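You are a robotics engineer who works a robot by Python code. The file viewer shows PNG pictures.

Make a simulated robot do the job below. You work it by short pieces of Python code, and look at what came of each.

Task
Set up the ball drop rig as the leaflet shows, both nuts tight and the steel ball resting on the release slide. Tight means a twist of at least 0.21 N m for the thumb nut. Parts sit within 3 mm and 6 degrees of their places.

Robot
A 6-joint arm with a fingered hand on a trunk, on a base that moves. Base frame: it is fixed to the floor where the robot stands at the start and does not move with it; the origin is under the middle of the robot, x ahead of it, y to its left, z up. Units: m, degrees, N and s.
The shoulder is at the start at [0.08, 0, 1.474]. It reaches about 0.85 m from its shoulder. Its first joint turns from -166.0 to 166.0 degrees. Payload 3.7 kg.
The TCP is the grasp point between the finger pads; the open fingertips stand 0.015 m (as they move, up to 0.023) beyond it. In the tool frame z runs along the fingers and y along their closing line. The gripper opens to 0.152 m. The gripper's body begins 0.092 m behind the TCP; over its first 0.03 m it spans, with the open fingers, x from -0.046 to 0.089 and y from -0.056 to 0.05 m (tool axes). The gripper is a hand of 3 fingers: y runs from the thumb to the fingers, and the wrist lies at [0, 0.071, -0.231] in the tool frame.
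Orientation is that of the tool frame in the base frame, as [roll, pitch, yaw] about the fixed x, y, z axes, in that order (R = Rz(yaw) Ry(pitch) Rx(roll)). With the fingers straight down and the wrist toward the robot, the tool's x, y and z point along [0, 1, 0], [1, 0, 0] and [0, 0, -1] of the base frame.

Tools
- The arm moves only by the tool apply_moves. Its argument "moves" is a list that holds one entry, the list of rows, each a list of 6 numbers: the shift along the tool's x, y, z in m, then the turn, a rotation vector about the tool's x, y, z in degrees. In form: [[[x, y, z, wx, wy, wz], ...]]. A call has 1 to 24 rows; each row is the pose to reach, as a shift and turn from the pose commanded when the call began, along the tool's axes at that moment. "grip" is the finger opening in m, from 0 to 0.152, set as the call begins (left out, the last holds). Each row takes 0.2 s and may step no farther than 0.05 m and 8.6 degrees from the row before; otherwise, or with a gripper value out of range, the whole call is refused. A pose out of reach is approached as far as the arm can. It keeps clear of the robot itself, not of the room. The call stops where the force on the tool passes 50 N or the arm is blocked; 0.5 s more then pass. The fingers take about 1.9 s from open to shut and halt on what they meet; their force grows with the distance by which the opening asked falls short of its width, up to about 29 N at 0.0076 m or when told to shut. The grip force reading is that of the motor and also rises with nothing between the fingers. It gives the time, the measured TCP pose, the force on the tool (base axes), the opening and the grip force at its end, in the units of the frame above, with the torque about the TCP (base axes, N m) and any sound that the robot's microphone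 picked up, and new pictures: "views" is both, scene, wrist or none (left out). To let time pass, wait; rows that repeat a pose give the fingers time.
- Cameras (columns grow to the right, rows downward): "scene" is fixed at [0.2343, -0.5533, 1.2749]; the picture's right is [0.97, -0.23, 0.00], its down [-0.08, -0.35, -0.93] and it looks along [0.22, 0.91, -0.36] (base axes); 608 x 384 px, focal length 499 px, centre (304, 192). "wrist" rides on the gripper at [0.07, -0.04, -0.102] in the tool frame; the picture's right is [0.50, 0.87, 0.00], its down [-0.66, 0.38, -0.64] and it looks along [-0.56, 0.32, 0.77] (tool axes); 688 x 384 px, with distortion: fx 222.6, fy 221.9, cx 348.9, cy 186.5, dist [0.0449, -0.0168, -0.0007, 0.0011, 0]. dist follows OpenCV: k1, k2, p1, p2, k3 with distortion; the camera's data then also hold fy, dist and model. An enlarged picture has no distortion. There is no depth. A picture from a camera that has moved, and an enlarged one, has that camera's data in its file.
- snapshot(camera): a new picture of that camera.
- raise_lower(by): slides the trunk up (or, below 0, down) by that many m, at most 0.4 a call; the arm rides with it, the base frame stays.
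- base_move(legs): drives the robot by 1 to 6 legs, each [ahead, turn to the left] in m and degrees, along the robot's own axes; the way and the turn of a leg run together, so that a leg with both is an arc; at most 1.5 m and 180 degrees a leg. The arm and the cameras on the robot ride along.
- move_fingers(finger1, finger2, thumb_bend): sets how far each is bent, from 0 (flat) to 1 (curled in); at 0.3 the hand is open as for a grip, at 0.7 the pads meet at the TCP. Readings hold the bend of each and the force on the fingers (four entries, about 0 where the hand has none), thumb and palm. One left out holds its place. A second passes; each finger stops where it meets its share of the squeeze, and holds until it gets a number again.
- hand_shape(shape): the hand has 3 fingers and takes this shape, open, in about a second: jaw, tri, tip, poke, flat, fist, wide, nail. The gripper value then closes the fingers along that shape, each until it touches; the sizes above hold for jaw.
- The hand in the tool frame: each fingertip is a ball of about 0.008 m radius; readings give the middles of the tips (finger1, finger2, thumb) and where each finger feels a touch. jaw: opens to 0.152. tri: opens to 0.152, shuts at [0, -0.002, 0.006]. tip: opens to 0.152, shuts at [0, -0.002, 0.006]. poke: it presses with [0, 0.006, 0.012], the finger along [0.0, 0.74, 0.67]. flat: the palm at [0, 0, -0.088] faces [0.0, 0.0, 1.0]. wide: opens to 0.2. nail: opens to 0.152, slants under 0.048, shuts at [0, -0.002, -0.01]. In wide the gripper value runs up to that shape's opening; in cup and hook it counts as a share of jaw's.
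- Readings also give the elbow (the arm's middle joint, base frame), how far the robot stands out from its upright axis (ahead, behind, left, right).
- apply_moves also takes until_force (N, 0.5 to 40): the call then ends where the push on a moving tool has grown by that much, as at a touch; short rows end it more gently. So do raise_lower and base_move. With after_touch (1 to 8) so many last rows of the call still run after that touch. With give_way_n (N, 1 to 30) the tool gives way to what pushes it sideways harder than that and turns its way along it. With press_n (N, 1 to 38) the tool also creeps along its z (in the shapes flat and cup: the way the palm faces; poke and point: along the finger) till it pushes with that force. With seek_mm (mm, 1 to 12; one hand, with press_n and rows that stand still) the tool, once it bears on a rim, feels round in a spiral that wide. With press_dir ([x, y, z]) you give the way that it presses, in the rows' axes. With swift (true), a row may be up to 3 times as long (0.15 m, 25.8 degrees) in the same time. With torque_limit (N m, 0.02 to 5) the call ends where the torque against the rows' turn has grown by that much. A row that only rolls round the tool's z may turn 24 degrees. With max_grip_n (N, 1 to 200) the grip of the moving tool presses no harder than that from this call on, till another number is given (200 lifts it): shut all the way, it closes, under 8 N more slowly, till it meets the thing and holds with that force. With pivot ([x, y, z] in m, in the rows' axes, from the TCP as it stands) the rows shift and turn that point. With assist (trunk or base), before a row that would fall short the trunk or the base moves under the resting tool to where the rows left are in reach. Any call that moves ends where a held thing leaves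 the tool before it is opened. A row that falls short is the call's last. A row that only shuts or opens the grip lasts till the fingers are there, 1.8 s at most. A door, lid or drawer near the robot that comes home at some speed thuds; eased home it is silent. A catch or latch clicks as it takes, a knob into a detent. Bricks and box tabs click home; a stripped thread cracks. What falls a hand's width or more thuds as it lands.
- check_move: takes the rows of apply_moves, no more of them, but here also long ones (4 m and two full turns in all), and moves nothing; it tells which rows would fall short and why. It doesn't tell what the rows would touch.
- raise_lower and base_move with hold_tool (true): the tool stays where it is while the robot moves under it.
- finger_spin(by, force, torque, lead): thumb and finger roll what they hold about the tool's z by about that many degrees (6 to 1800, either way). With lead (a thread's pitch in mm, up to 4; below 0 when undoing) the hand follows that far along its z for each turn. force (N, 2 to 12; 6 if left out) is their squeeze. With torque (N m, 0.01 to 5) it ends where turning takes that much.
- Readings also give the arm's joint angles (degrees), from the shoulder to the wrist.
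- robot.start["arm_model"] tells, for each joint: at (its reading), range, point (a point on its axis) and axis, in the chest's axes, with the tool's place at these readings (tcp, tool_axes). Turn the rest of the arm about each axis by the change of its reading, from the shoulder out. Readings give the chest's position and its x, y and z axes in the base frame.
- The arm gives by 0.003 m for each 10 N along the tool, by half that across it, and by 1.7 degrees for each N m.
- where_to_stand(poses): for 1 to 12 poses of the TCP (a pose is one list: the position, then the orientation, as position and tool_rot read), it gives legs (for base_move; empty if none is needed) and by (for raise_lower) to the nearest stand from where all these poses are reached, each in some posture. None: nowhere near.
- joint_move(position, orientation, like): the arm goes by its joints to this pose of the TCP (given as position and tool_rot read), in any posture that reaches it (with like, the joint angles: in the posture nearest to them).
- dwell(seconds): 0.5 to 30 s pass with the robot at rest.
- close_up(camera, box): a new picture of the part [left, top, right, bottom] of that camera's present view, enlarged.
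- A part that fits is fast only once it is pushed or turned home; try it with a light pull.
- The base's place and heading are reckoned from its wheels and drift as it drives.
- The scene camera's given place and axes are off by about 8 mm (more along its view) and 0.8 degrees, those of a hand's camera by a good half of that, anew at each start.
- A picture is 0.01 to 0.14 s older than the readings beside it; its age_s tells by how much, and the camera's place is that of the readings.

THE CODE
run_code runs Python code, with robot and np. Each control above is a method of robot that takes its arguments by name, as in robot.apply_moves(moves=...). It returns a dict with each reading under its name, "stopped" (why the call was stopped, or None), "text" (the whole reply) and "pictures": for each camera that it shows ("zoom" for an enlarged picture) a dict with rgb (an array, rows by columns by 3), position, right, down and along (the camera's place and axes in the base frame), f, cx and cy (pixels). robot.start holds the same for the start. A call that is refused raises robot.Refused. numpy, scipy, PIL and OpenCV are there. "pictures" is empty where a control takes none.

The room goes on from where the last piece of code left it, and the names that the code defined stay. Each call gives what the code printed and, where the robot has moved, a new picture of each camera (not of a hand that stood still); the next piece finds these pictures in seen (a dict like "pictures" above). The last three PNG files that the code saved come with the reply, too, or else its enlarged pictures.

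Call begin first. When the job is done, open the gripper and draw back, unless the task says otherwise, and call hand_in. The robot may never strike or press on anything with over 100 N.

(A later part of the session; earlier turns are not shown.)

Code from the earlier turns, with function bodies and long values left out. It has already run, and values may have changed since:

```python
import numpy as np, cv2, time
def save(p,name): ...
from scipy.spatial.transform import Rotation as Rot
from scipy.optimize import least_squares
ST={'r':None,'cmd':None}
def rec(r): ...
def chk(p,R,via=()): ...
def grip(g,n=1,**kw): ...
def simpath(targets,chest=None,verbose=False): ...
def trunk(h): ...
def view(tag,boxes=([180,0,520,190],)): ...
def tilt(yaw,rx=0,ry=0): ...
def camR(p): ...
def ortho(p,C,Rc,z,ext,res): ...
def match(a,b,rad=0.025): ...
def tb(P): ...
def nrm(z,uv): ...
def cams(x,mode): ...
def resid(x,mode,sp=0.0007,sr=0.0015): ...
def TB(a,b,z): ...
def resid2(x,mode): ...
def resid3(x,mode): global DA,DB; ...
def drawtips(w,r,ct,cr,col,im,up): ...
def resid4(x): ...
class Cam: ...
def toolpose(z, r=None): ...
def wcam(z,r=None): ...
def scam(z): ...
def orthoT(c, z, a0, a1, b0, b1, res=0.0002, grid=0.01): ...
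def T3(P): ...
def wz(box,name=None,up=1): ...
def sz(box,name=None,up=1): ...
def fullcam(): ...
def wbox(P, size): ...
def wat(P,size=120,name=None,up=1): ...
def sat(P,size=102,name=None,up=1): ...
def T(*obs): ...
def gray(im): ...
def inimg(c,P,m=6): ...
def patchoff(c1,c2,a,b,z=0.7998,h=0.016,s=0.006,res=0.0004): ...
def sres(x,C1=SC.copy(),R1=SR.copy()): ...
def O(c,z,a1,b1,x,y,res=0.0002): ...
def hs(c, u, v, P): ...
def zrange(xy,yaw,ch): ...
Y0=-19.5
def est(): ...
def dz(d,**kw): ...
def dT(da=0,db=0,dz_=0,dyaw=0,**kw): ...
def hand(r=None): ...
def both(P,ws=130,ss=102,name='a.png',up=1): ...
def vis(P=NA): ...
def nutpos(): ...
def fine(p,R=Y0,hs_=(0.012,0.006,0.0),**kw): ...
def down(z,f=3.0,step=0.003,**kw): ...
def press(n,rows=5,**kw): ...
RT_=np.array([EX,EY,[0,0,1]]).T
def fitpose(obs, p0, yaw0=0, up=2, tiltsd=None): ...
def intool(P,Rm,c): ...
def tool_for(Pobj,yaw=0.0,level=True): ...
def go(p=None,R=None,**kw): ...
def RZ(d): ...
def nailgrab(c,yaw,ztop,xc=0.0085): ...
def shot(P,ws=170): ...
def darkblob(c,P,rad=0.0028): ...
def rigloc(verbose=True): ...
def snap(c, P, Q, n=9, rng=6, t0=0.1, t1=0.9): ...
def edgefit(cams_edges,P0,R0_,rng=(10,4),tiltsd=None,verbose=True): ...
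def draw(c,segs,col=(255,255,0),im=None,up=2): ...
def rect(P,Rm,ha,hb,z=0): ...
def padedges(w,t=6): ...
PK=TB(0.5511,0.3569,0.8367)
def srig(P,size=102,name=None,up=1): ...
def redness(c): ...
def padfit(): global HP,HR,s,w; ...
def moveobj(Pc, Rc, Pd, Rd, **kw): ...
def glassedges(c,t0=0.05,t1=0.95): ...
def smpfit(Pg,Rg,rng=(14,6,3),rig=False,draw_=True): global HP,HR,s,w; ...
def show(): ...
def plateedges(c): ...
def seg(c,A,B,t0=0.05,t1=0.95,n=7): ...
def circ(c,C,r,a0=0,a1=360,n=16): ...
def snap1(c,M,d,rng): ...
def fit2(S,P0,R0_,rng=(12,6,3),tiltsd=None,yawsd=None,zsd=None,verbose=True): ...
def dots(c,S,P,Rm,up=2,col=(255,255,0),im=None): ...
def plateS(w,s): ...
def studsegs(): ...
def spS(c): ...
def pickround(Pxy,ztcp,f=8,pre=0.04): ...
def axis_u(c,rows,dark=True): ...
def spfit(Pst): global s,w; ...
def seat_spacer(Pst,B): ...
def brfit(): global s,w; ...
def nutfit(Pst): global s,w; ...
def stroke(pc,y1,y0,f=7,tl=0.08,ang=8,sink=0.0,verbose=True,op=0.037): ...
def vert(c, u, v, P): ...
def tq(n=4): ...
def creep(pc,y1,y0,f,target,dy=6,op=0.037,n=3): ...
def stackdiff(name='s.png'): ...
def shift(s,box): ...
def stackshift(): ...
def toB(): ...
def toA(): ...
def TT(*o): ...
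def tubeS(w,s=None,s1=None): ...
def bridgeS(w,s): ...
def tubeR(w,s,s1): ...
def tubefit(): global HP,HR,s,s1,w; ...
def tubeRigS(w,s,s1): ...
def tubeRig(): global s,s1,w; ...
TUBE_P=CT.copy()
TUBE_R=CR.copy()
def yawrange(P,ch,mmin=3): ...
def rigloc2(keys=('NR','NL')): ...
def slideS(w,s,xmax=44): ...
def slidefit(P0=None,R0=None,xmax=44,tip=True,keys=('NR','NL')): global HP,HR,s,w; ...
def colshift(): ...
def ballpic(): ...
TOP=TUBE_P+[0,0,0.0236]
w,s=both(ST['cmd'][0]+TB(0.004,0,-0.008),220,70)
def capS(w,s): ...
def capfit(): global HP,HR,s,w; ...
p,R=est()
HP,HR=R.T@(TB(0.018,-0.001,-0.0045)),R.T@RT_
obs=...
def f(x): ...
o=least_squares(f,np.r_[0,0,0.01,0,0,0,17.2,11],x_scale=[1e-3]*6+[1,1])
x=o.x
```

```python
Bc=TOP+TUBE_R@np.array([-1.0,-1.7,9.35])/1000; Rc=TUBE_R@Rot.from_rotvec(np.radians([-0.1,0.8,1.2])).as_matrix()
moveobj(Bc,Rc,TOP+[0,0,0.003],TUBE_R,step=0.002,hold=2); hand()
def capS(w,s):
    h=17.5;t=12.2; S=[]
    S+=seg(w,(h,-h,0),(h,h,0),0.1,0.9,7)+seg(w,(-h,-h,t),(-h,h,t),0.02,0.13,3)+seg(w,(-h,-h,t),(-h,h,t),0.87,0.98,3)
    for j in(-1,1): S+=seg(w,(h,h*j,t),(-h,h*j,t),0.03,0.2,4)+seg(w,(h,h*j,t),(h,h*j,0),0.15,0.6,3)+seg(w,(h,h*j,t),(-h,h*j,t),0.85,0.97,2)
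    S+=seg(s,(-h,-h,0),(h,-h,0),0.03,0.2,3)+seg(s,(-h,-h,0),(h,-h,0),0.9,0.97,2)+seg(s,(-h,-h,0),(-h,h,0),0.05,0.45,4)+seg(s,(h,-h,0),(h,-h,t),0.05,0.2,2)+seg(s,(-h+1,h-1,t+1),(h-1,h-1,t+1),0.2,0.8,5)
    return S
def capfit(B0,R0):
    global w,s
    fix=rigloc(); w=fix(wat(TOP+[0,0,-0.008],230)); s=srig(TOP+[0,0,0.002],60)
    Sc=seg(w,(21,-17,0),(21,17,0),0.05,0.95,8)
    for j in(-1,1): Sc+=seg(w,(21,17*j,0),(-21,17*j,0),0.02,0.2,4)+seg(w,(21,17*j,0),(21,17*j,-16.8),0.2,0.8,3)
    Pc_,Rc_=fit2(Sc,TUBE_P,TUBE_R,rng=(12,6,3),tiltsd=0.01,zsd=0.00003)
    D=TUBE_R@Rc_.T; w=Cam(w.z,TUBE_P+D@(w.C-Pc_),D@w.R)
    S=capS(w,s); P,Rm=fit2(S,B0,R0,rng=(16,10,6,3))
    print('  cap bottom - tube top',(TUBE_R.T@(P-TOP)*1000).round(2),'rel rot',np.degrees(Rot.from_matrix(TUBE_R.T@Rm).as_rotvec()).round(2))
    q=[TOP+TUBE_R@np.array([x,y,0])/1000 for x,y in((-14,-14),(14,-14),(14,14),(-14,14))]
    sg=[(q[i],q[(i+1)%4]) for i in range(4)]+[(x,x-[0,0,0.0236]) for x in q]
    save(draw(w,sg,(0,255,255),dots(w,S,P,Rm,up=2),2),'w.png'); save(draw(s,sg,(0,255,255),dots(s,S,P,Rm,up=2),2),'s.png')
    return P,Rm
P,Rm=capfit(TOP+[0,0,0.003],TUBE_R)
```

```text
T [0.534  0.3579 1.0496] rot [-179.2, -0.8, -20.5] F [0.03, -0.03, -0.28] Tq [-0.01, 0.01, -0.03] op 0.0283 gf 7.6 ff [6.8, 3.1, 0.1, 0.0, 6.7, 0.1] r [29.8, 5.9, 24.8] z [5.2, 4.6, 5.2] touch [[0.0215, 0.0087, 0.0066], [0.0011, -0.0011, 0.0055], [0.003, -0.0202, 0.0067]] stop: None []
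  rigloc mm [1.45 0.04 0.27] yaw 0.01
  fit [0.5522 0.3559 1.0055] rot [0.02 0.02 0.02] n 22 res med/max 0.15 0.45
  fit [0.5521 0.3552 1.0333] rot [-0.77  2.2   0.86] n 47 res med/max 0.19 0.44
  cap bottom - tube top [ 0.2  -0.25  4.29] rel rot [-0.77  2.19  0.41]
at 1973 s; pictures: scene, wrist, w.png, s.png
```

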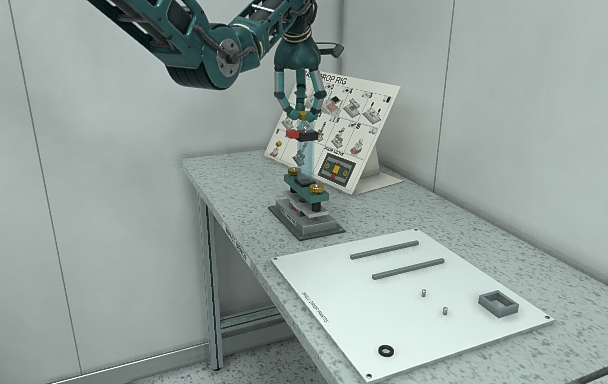

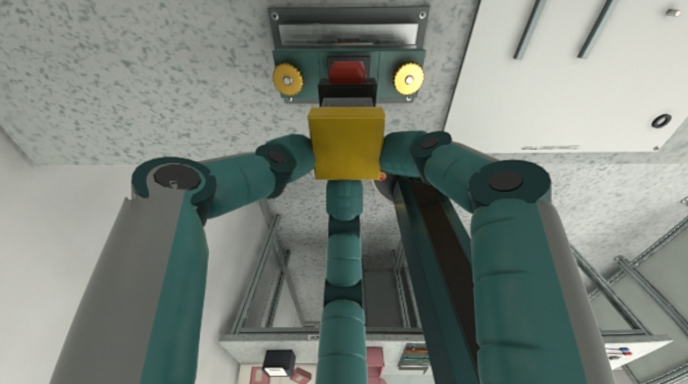

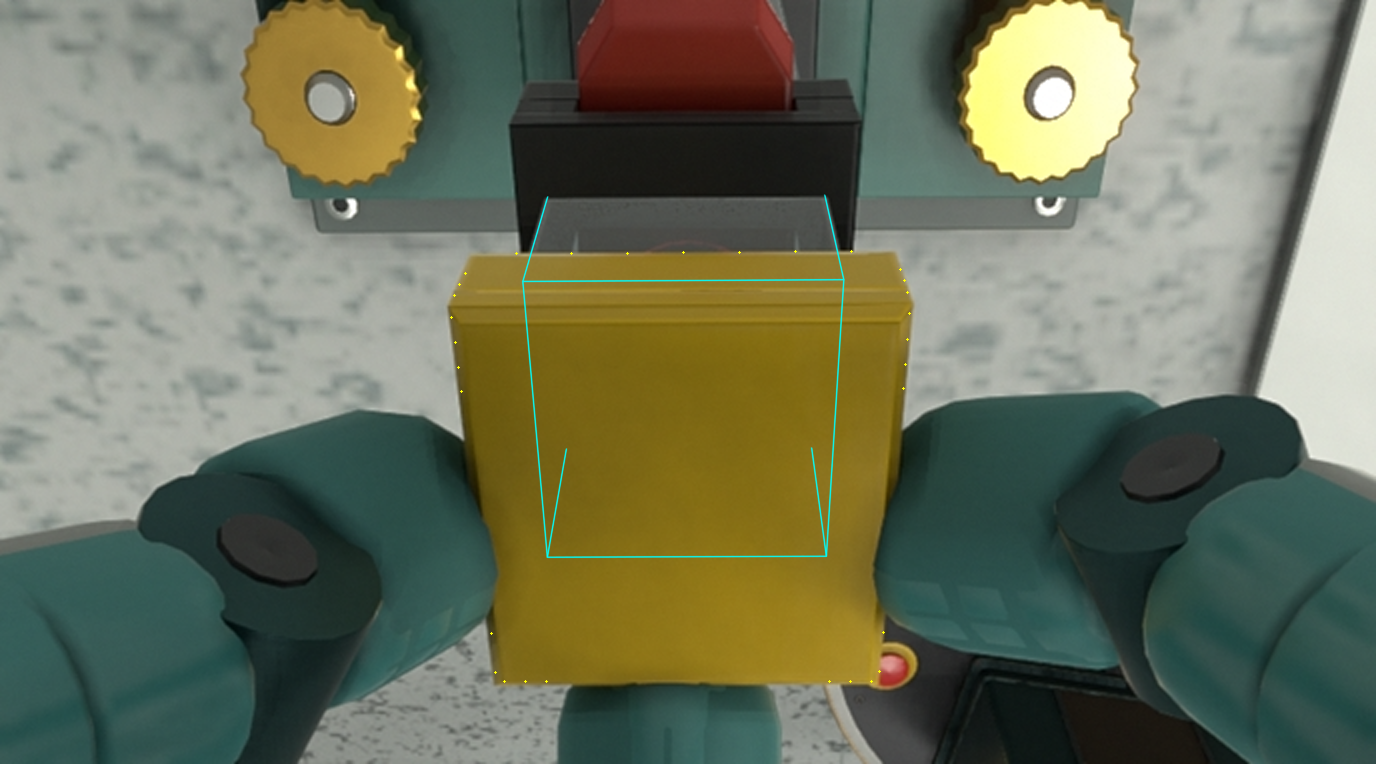

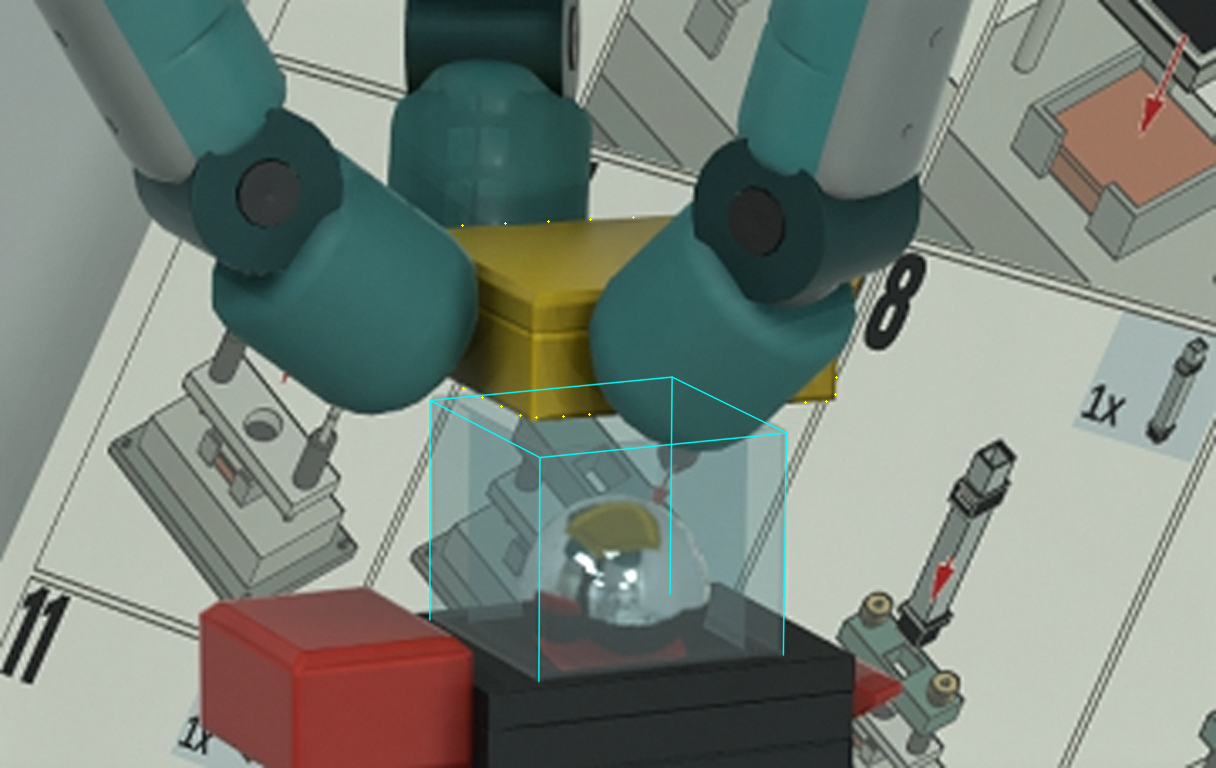

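```python
moveobj(P,Rm,TOP+[0,0,0.002],TUBE_R,step=0.002,hold=2); hand()
P,Rm=capfit(TOP+[0,0,0.002],TUBE_R)
```

```text
T [0.5324 0.3578 1.0457] rot [-177.9, -2.4, -21.1] F [0.12, 0.19, -0.52] Tq [-0.02, 0.0, 0.02] op 0.0283 gf 6.6 ff [6.8, 3.2, 0.0, 0.0, 6.7, 0.0] r [29.8, 5.9, 24.8] z [5.2, 4.6, 5.2] touch [[0.0205, 0.0085, 0.0063], [0.0012, -0.001, 0.0051], [0.0029, -0.0208, 0.0058]] stop: None []
  rigloc mm [ 0.48 -0.13  0.57] yaw 0.03
  fit [0.5522 0.3561 1.0055] rot [0.01 0.02 0.01] n 22 res med/max 0.06 0.44
  fit [0.5521 0.3554 1.0302] rot [-0.46  0.16  0.3 ] n 47 res med/max 0.17 0.35
  cap bottom - tube top [ 0.18 -0.04  1.2 ] rel rot [-0.47  0.14 -0.15]
at 1974 s; pictures: scene, wrist, w.png, s.png
```

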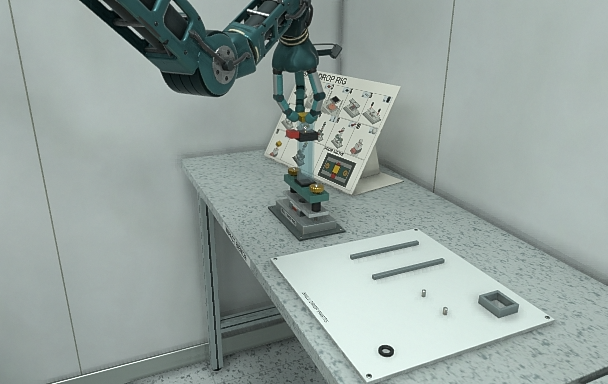

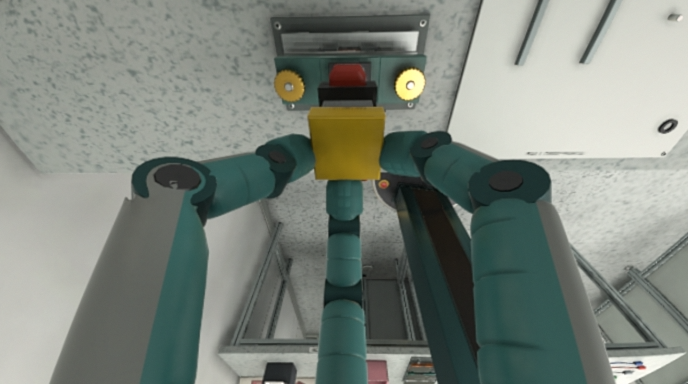

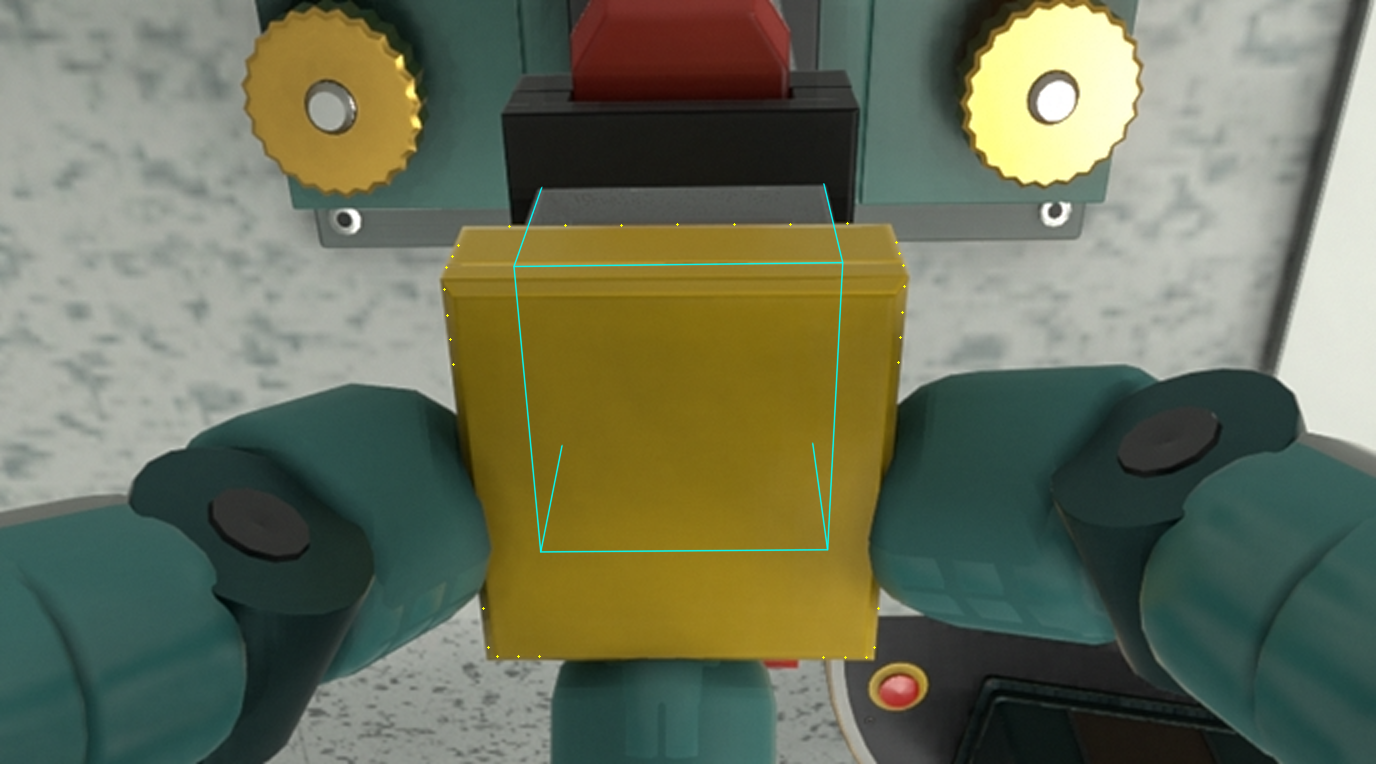

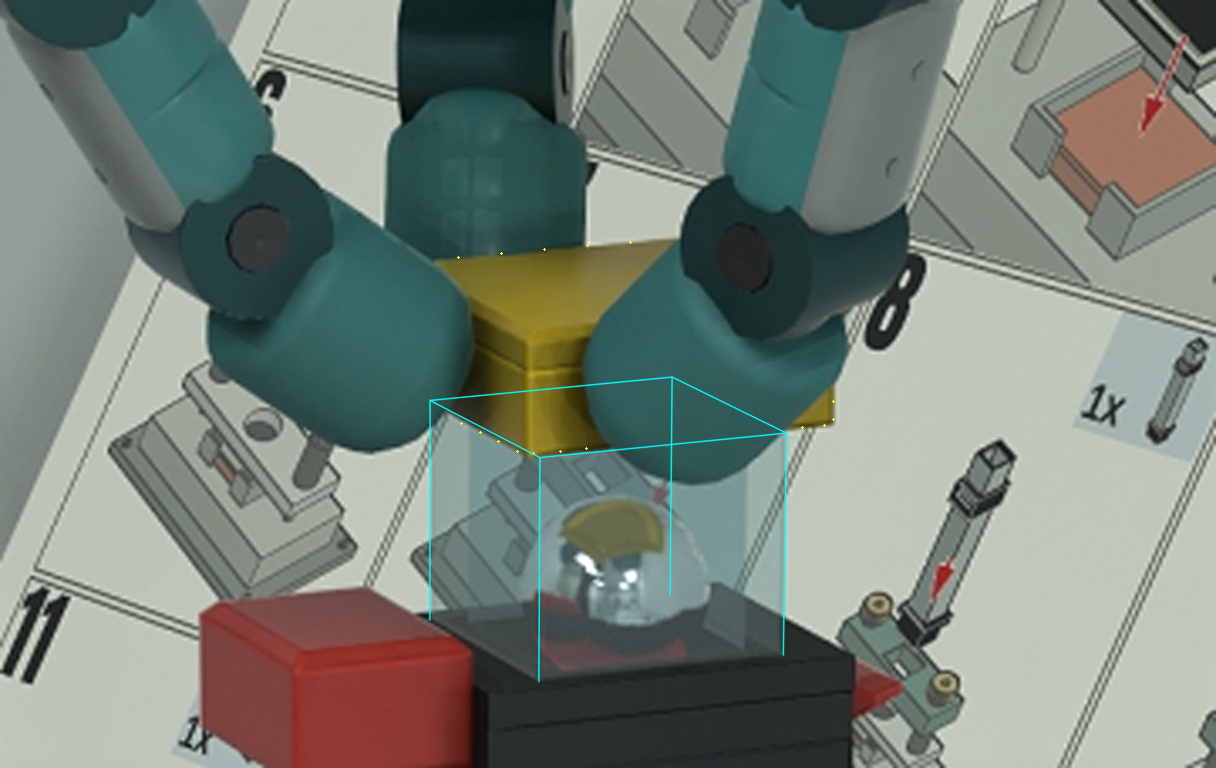

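```python
z0=ST['cmd'][0][2]
dT(-0.0002,0,0)
r=down(z0-0.0045,f=2,step=0.0008); hand(); print(colshift())
P,Rm=capfit(TOP+[0,0,-0.003],TUBE_R)
if not r['stopped'] and P[2]<TOP[2]-0.002:
    r=down(z0-0.0105,f=2,step=0.0008); hand(); print(colshift())
    P,Rm=capfit(TOP+[0,0,-0.009],TUBE_R)
```

```text
[go] stopped in row 6: the force on the tool changed by as much as was asked; the commanded pose now lies on the row's line, as far along as the tool got []
  T [0.5334 0.3568 1.0431] rot [-177.9, -2.4, -21.1] F [0.4, -0.4, 0.0] Tq [0.04, -0.01, 0.03] op 0.0284 gf 6.8 ff [6.9, 3.5, 0.1, 0.0, 6.7, 0.0] r [29.8, 5.9, 24.8] z [5.2, 4.6, 5.2] touch [[0.0215, 0.0087, 0.0064], [0.0009, -0.0012, 0.0044], [0.0029, -0.0192, 0.0054]] stop: stopped in row 6: the force on the tool changed by as much as was asked; the commanded pose now lies on the row's line, as far along as the tool got []
[ 0.09 -0.11]
  rigloc mm [1.01 0.05 0.97] yaw -0.01
  fit [0.5523 0.356  1.0055] rot [ 0.01  0.02 -0.3 ] n 22 res med/max 0.05 0.63
  fit [0.5516 0.3557 1.0273] rot [-0.59  2.04  0.68] n 47 res med/max 0.19 0.42
  cap bottom - tube top [-0.24  0.19 -1.75] rel rot [-0.6   2.03  0.23]
at 1977 s; pictures: scene, wrist, w.png, s.png
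```

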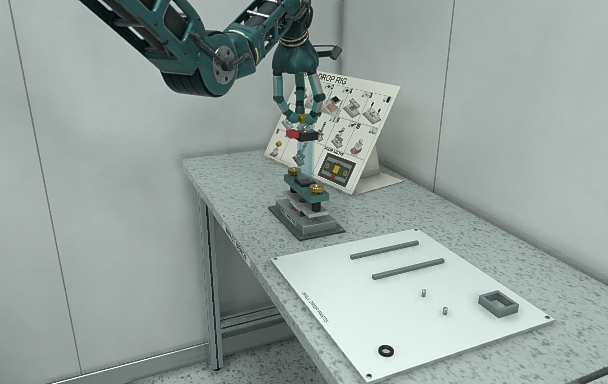

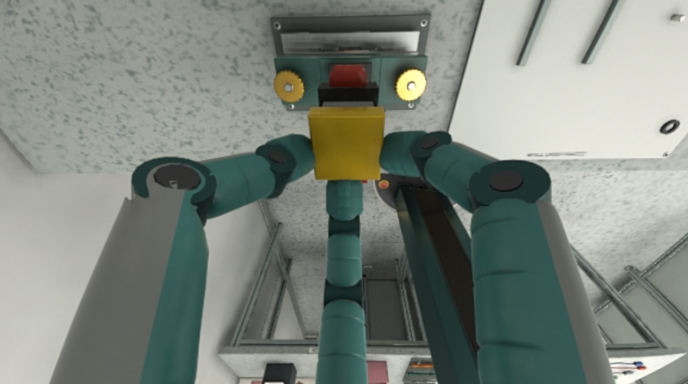

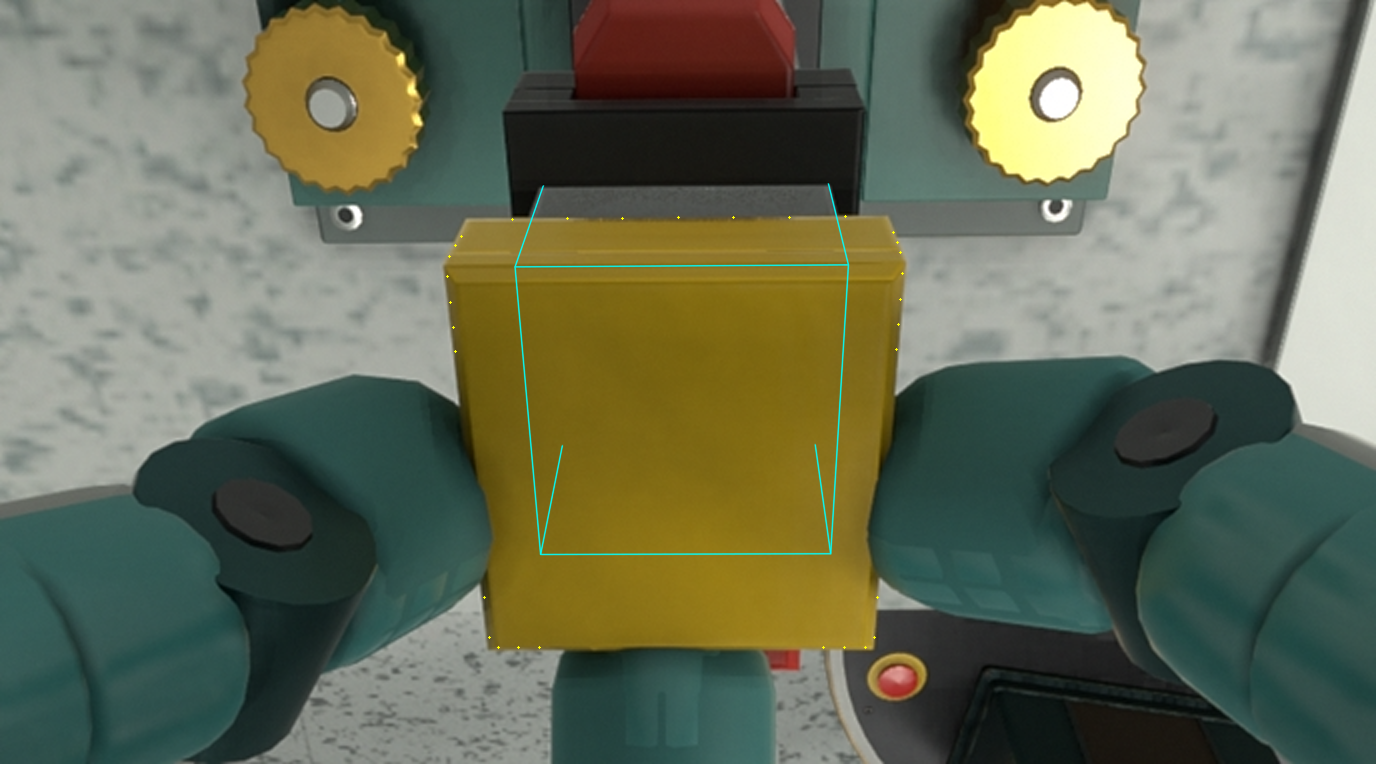

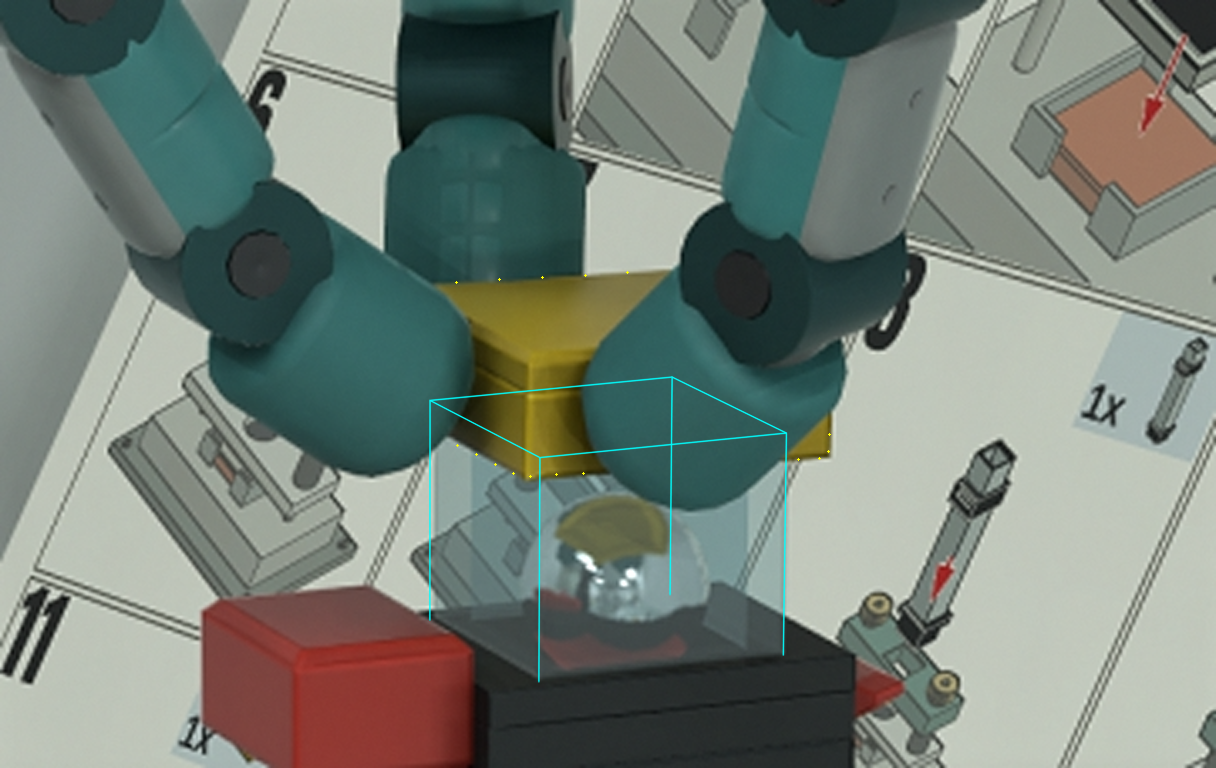

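```python
dz(0.003,step=0.001,hold=1)
P,Rm=capfit(TOP+[0,0,0.001],TUBE_R@Rot.from_rotvec([0,0.03,0]).as_matrix())
moveobj(P,Rm,TOP+TUBE_R@[-0.0007,0.0001,0.0012],TUBE_R,step=0.002,hold=2); hand()
P,Rm=capfit(TOP+[0,0,0.001],TUBE_R); print(colshift())
```

```text
rigloc mm [-0.09  0.62  0.92] yaw 0.01
  fit [0.5521 0.3563 1.0055] rot [ 0.01  0.02 -0.39] n 22 res med/max 0.06 0.42
  fit [0.5513 0.3556 1.0294] rot [-0.3  -0.07  0.51] n 47 res med/max 0.14 0.32
  cap bottom - tube top [-0.56  0.09  0.37] rel rot [-0.32 -0.09  0.06]
  T [0.5322 0.3577 1.0467] rot [-177.3, -1.8, -21.1] F [-0.17, 0.2, 0.11] Tq [0.03, -0.05, 0.0] op 0.028 gf 7.1 ff [6.8, 3.0, 0.1, 0.0, 6.7, 0.0] r [29.8, 5.9, 24.8] z [5.2, 4.6, 5.2] touch [[0.0207, 0.0089, 0.0061], [0.0018, -0.0008, 0.005], [0.0029, -0.0202, 0.0058]] stop: None []
  rigloc mm [1.17 0.17 0.  ] yaw 0.0
  fit [0.5522 0.3562 1.0055] rot [ 0.01  0.02 -0.37] n 22 res med/max 0.08 0.47
  fit [0.5513 0.356  1.0301] rot [0.17 0.18 0.64] n 47 res med/max 0.14 0.33
  cap bottom - tube top [-0.62  0.56  1.06] rel rot [0.16 0.16 0.19]
[-0.15 -0.07]
at 1979 s; pictures: scene, wrist, w.png, s.png
```

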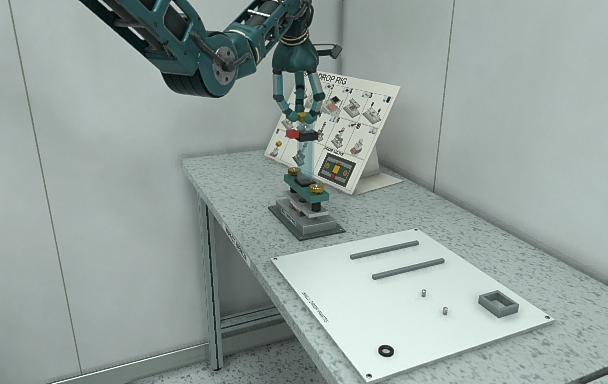

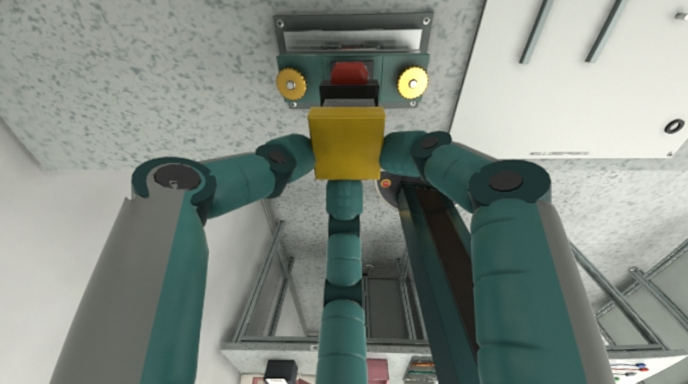

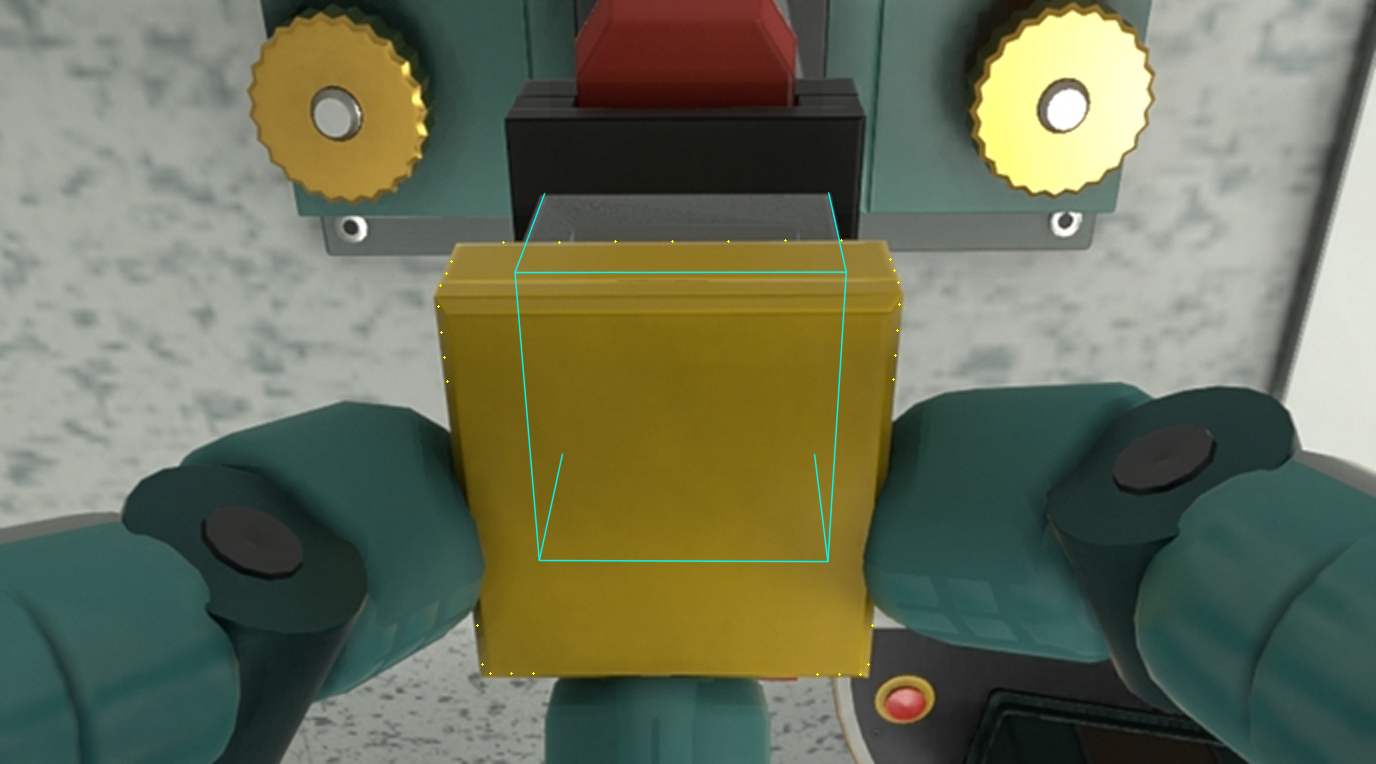

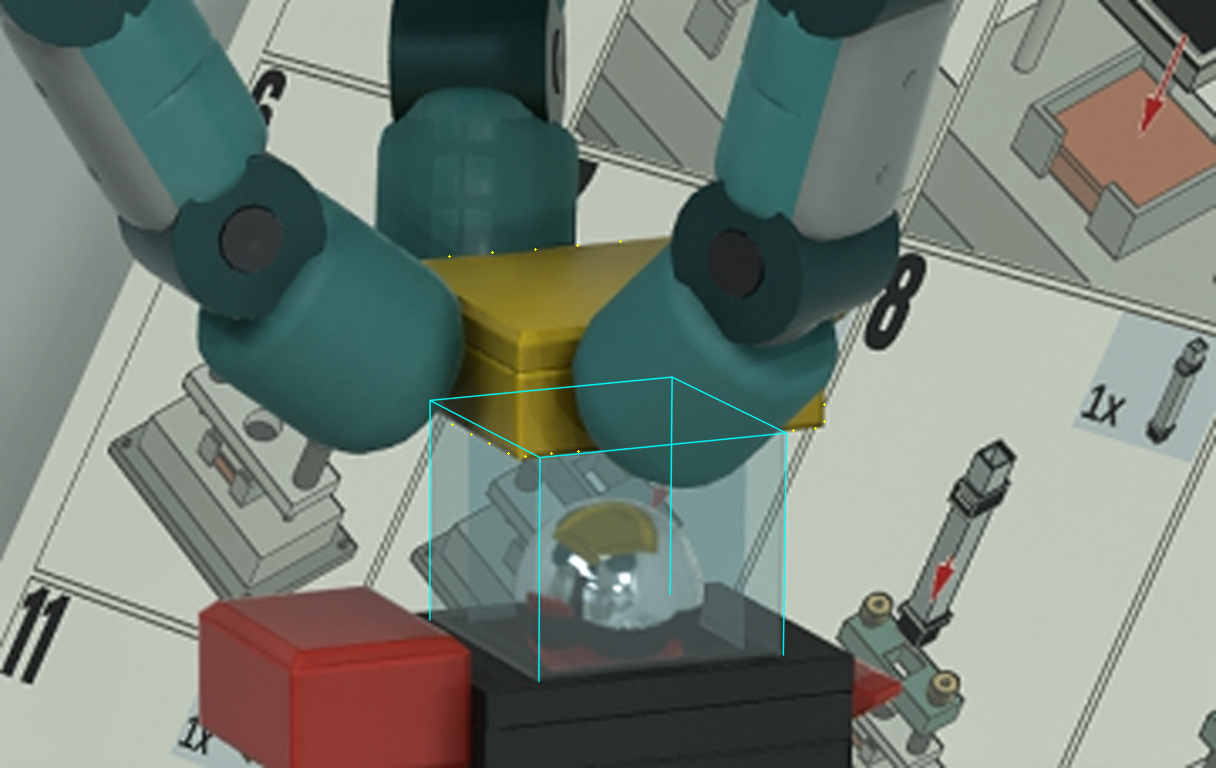

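```python
dT(0,-0.0005,0,hold=1)
z0=ST['cmd'][0][2]
r=down(z0-0.006,f=2.5,step=0.0007); hand(); print(colshift())
P,Rm=capfit(TOP+[0,0,-0.0035],TUBE_R)
```

```text
T [0.5325 0.3571 1.0412] rot [-177.3, -1.8, -21.1] F [-0.2, -0.5, 0.0] Tq [-0.01, -0.02, 0.02] op 0.028 gf 6.3 ff [6.7, 2.9, 0.1, 0.1, 6.8, 0.0] r [29.8, 5.9, 24.8] z [5.2, 4.6, 5.2] touch [[0.0216, 0.0093, 0.006], [0.0008, -0.001, 0.0054], [0.0029, -0.0201, 0.0064]] stop: None []
[ 0.08 -0.  ]
  rigloc mm [ 1.21 -0.91  0.76] yaw 0.05
  fit [0.5519 0.3557 1.0055] rot [ 0.02  0.02 -0.38] n 22 res med/max 0.1 0.44
  fit [0.5513 0.355  1.0256] rot [0.15 0.23 0.71] n 47 res med/max 0.17 0.46
  cap bottom - tube top [-0.6  -0.45 -3.45] rel rot [0.14 0.21 0.26]
at 1982 s; pictures: scene, wrist, w.png, s.png
```

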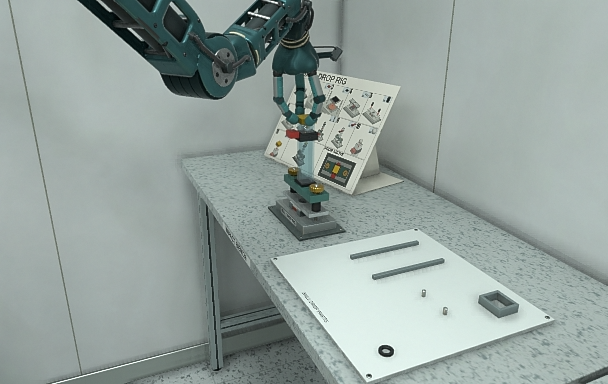

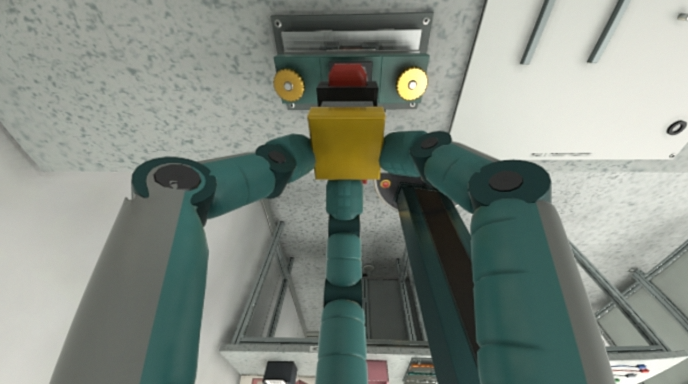

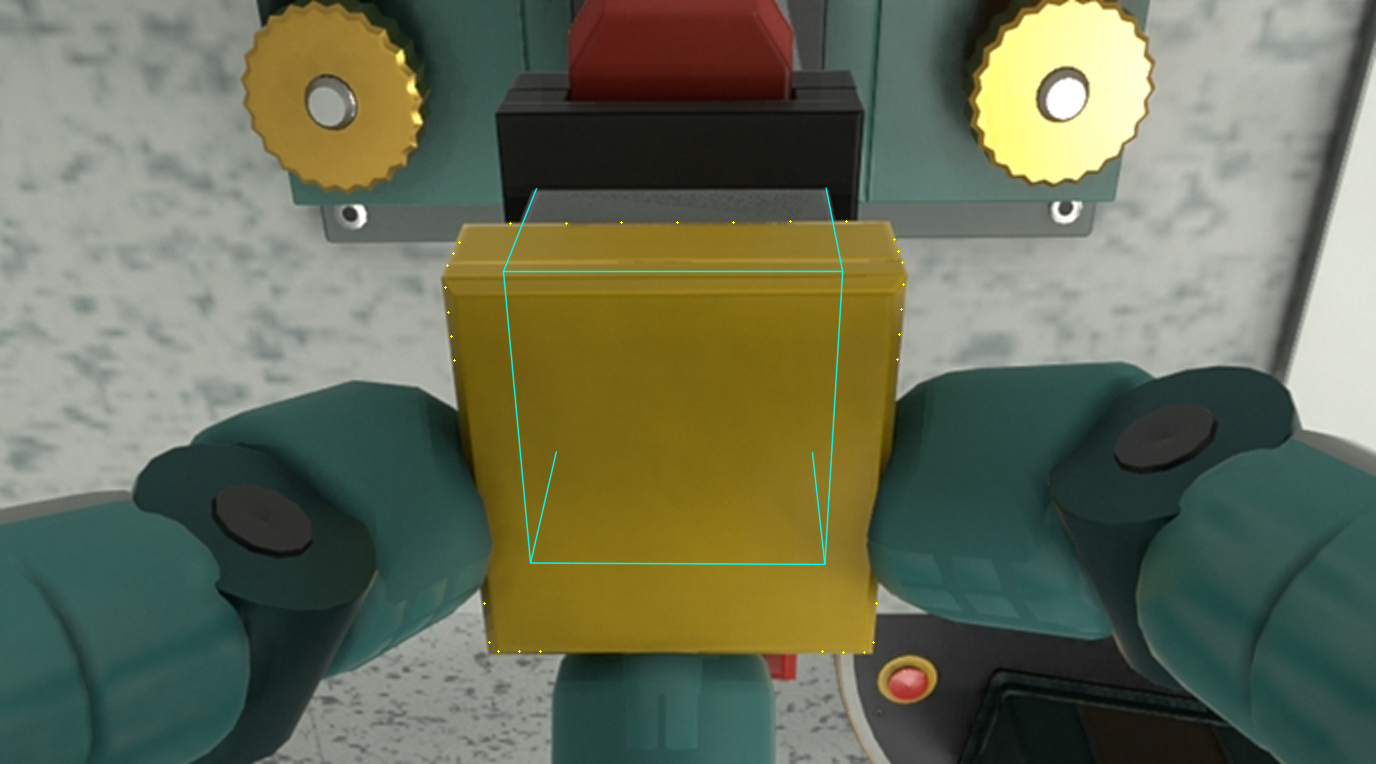

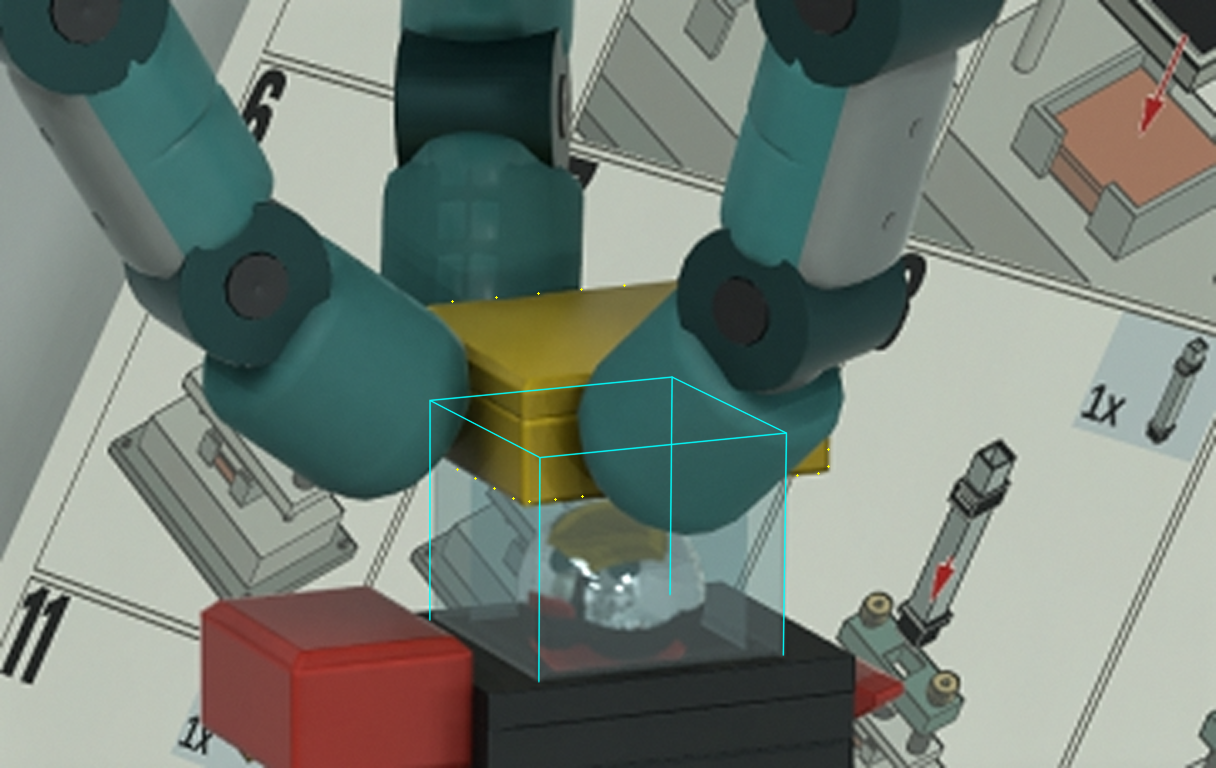

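```python
dT(0,0.0002,0)
z0=ST['cmd'][0][2]
r=down(z0-0.0068,f=2.5,step=0.0007); hand(); print(colshift())
r=rec(robot.dwell(seconds=0.5)); hand()
P,Rm=capfit(TOP+[0,0,-0.009],TUBE_R)
```

```text
T [0.5328 0.3573 1.0355] rot [-177.4, -2.0, -21.0] F [0.4, 0.4, 2.2] Tq [-0.06, -0.07, 0.05] op 0.0286 gf 6.7 ff [7.0, 3.2, 0.0, 0.0, 7.0, 0.0] r [28.0, 5.9, 24.8] z [4.1, 4.6, 5.2] touch [[0.0214, 0.0092, 0.0062], [0.0008, -0.0012, 0.0045], [0.003, -0.0196, 0.0061]] stop: None []
[-0.1  -0.05]
  T [0.5327 0.3573 1.0354] rot [-177.4, -2.0, -21.0] F [0.02, -0.07, 2.58] Tq [-0.03, -0.02, 0.01] op 0.0282 gf 7.3 ff [7.6, 3.1, 0.0, 0.0, 7.7, 0.0] r [28.0, 5.9, 24.8] z [4.1, 4.6, 5.2] touch [[0.0212, 0.0096, 0.0044], [0.0006, -0.0013, 0.0053], [0.0018, -0.0206, 0.0062]] stop: None []
  rigloc mm [ 1.02 -1.2   0.68] yaw 0.06
  fit [0.5521 0.3557 1.0055] rot [ 0.02  0.02 -0.48] n 22 res med/max 0.09 0.47
  fit [0.5513 0.3552 1.0206] rot [-0.13  0.55  0.55] n 47 res med/max 0.14 0.44
  cap bottom - tube top [-0.56 -0.3  -8.46] rel rot [-0.14  0.53  0.1 ]
at 1986 s; pictures: scene, wrist, w.png, s.png
```

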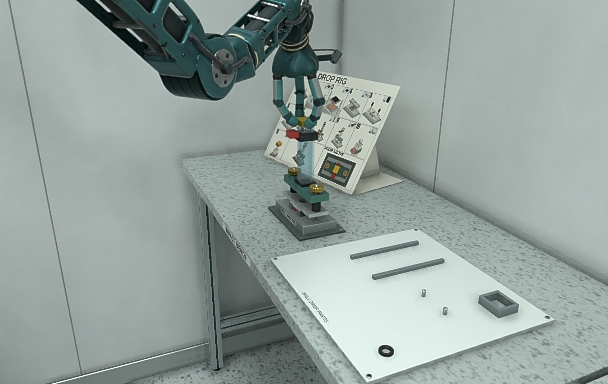

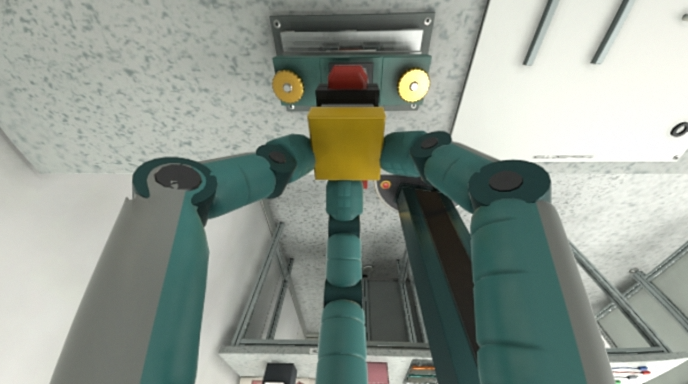

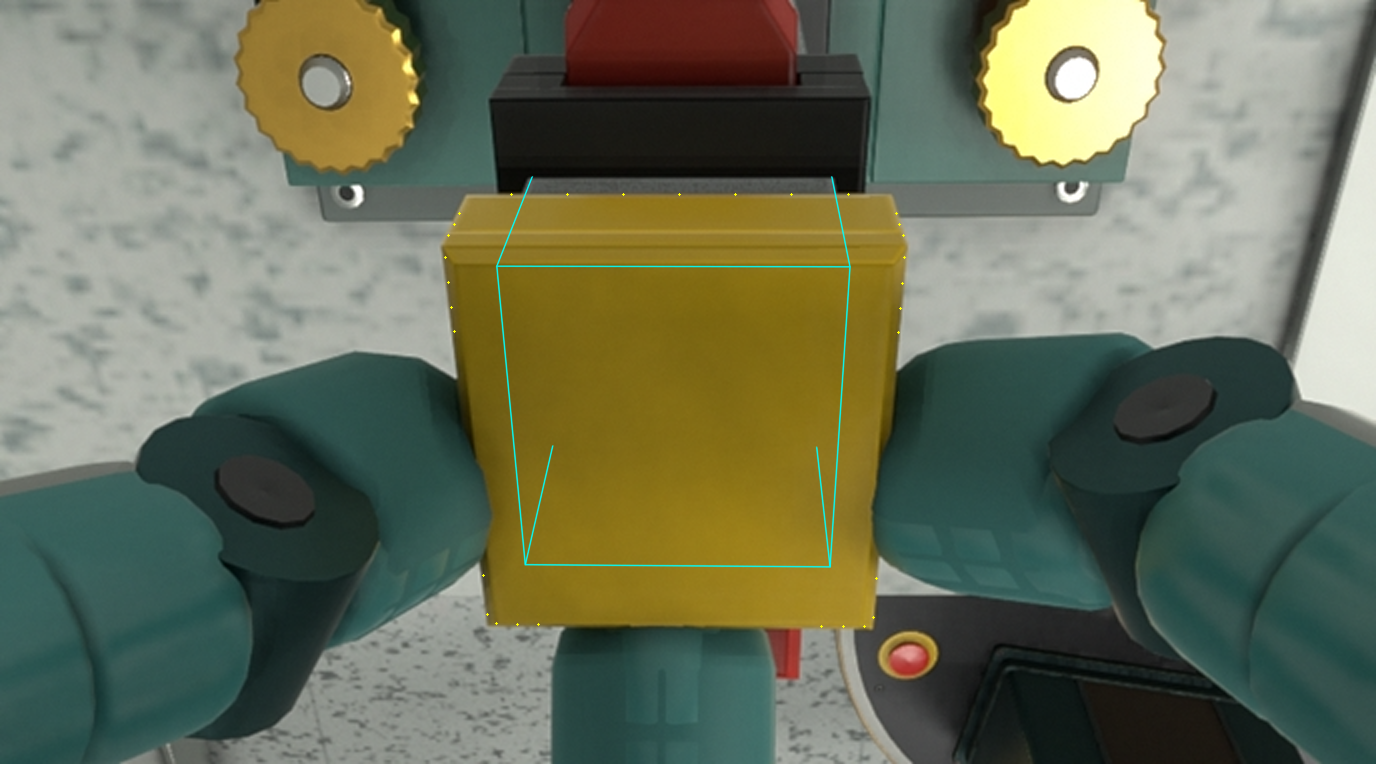

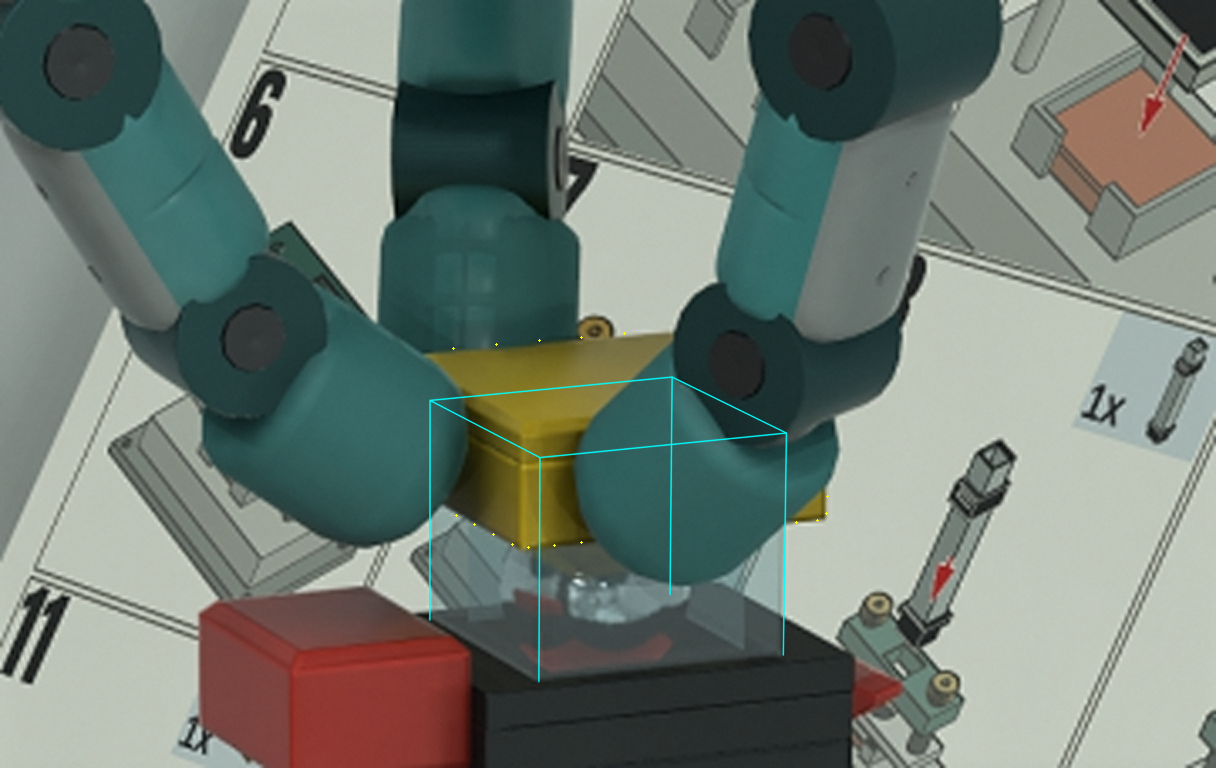

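```python
dz(0.0007,hold=1)
grip(0.056,4); hand()
dz(0.012,step=0.003); dz(0.03,step=0.008)
go(TB(0.54,0.3555,1.085),Y0,step=0.006,ang=2,hold=1); hand(); print(colshift())
r=rec(robot.dwell(seconds=3))
fix=rigloc(); w=fix(wat(TUBE_P+[0,0,-0.03],230,'w.png',2)); s=srig(TUBE_P+[0,0,0.006],60,'s.png',2); s2=srig(PK+[0,0,0.03],102,'s2.png',2)
```

```text
T [0.533  0.3579 1.0345] rot [-177.4, -1.8, -21.1] F [-0.16, -0.07, 0.45] Tq [-0.01, 0.0, -0.02] op 0.0567 gf 0.1 ff [0.1, 0.0, 0.1, 0.1, 0.0, 0.0] r [36.7, 35.0, 35.9] z [5.5, 6.0, 5.8] touch None stop: None ['heard: snap']
  T [0.5415 0.3555 1.0855] rot [179.9, -0.3, -19.6] F [-0.2, 0.4, -0.6] Tq [0.02, 0.02, 0.02] op 0.0567 gf 0.0 ff [0.2, 0.1, 0.0, 0.0, 0.0, 0.1] r [36.7, 35.0, 35.9] z [5.5, 6.0, 5.8] touch None stop: None []
[-0.05 -0.03]
  rigloc mm [ 0.12 -0.67  0.93] yaw 0.03
at 1995 s; pictures: scene, wrist, w.png, s.png, s2.png
```

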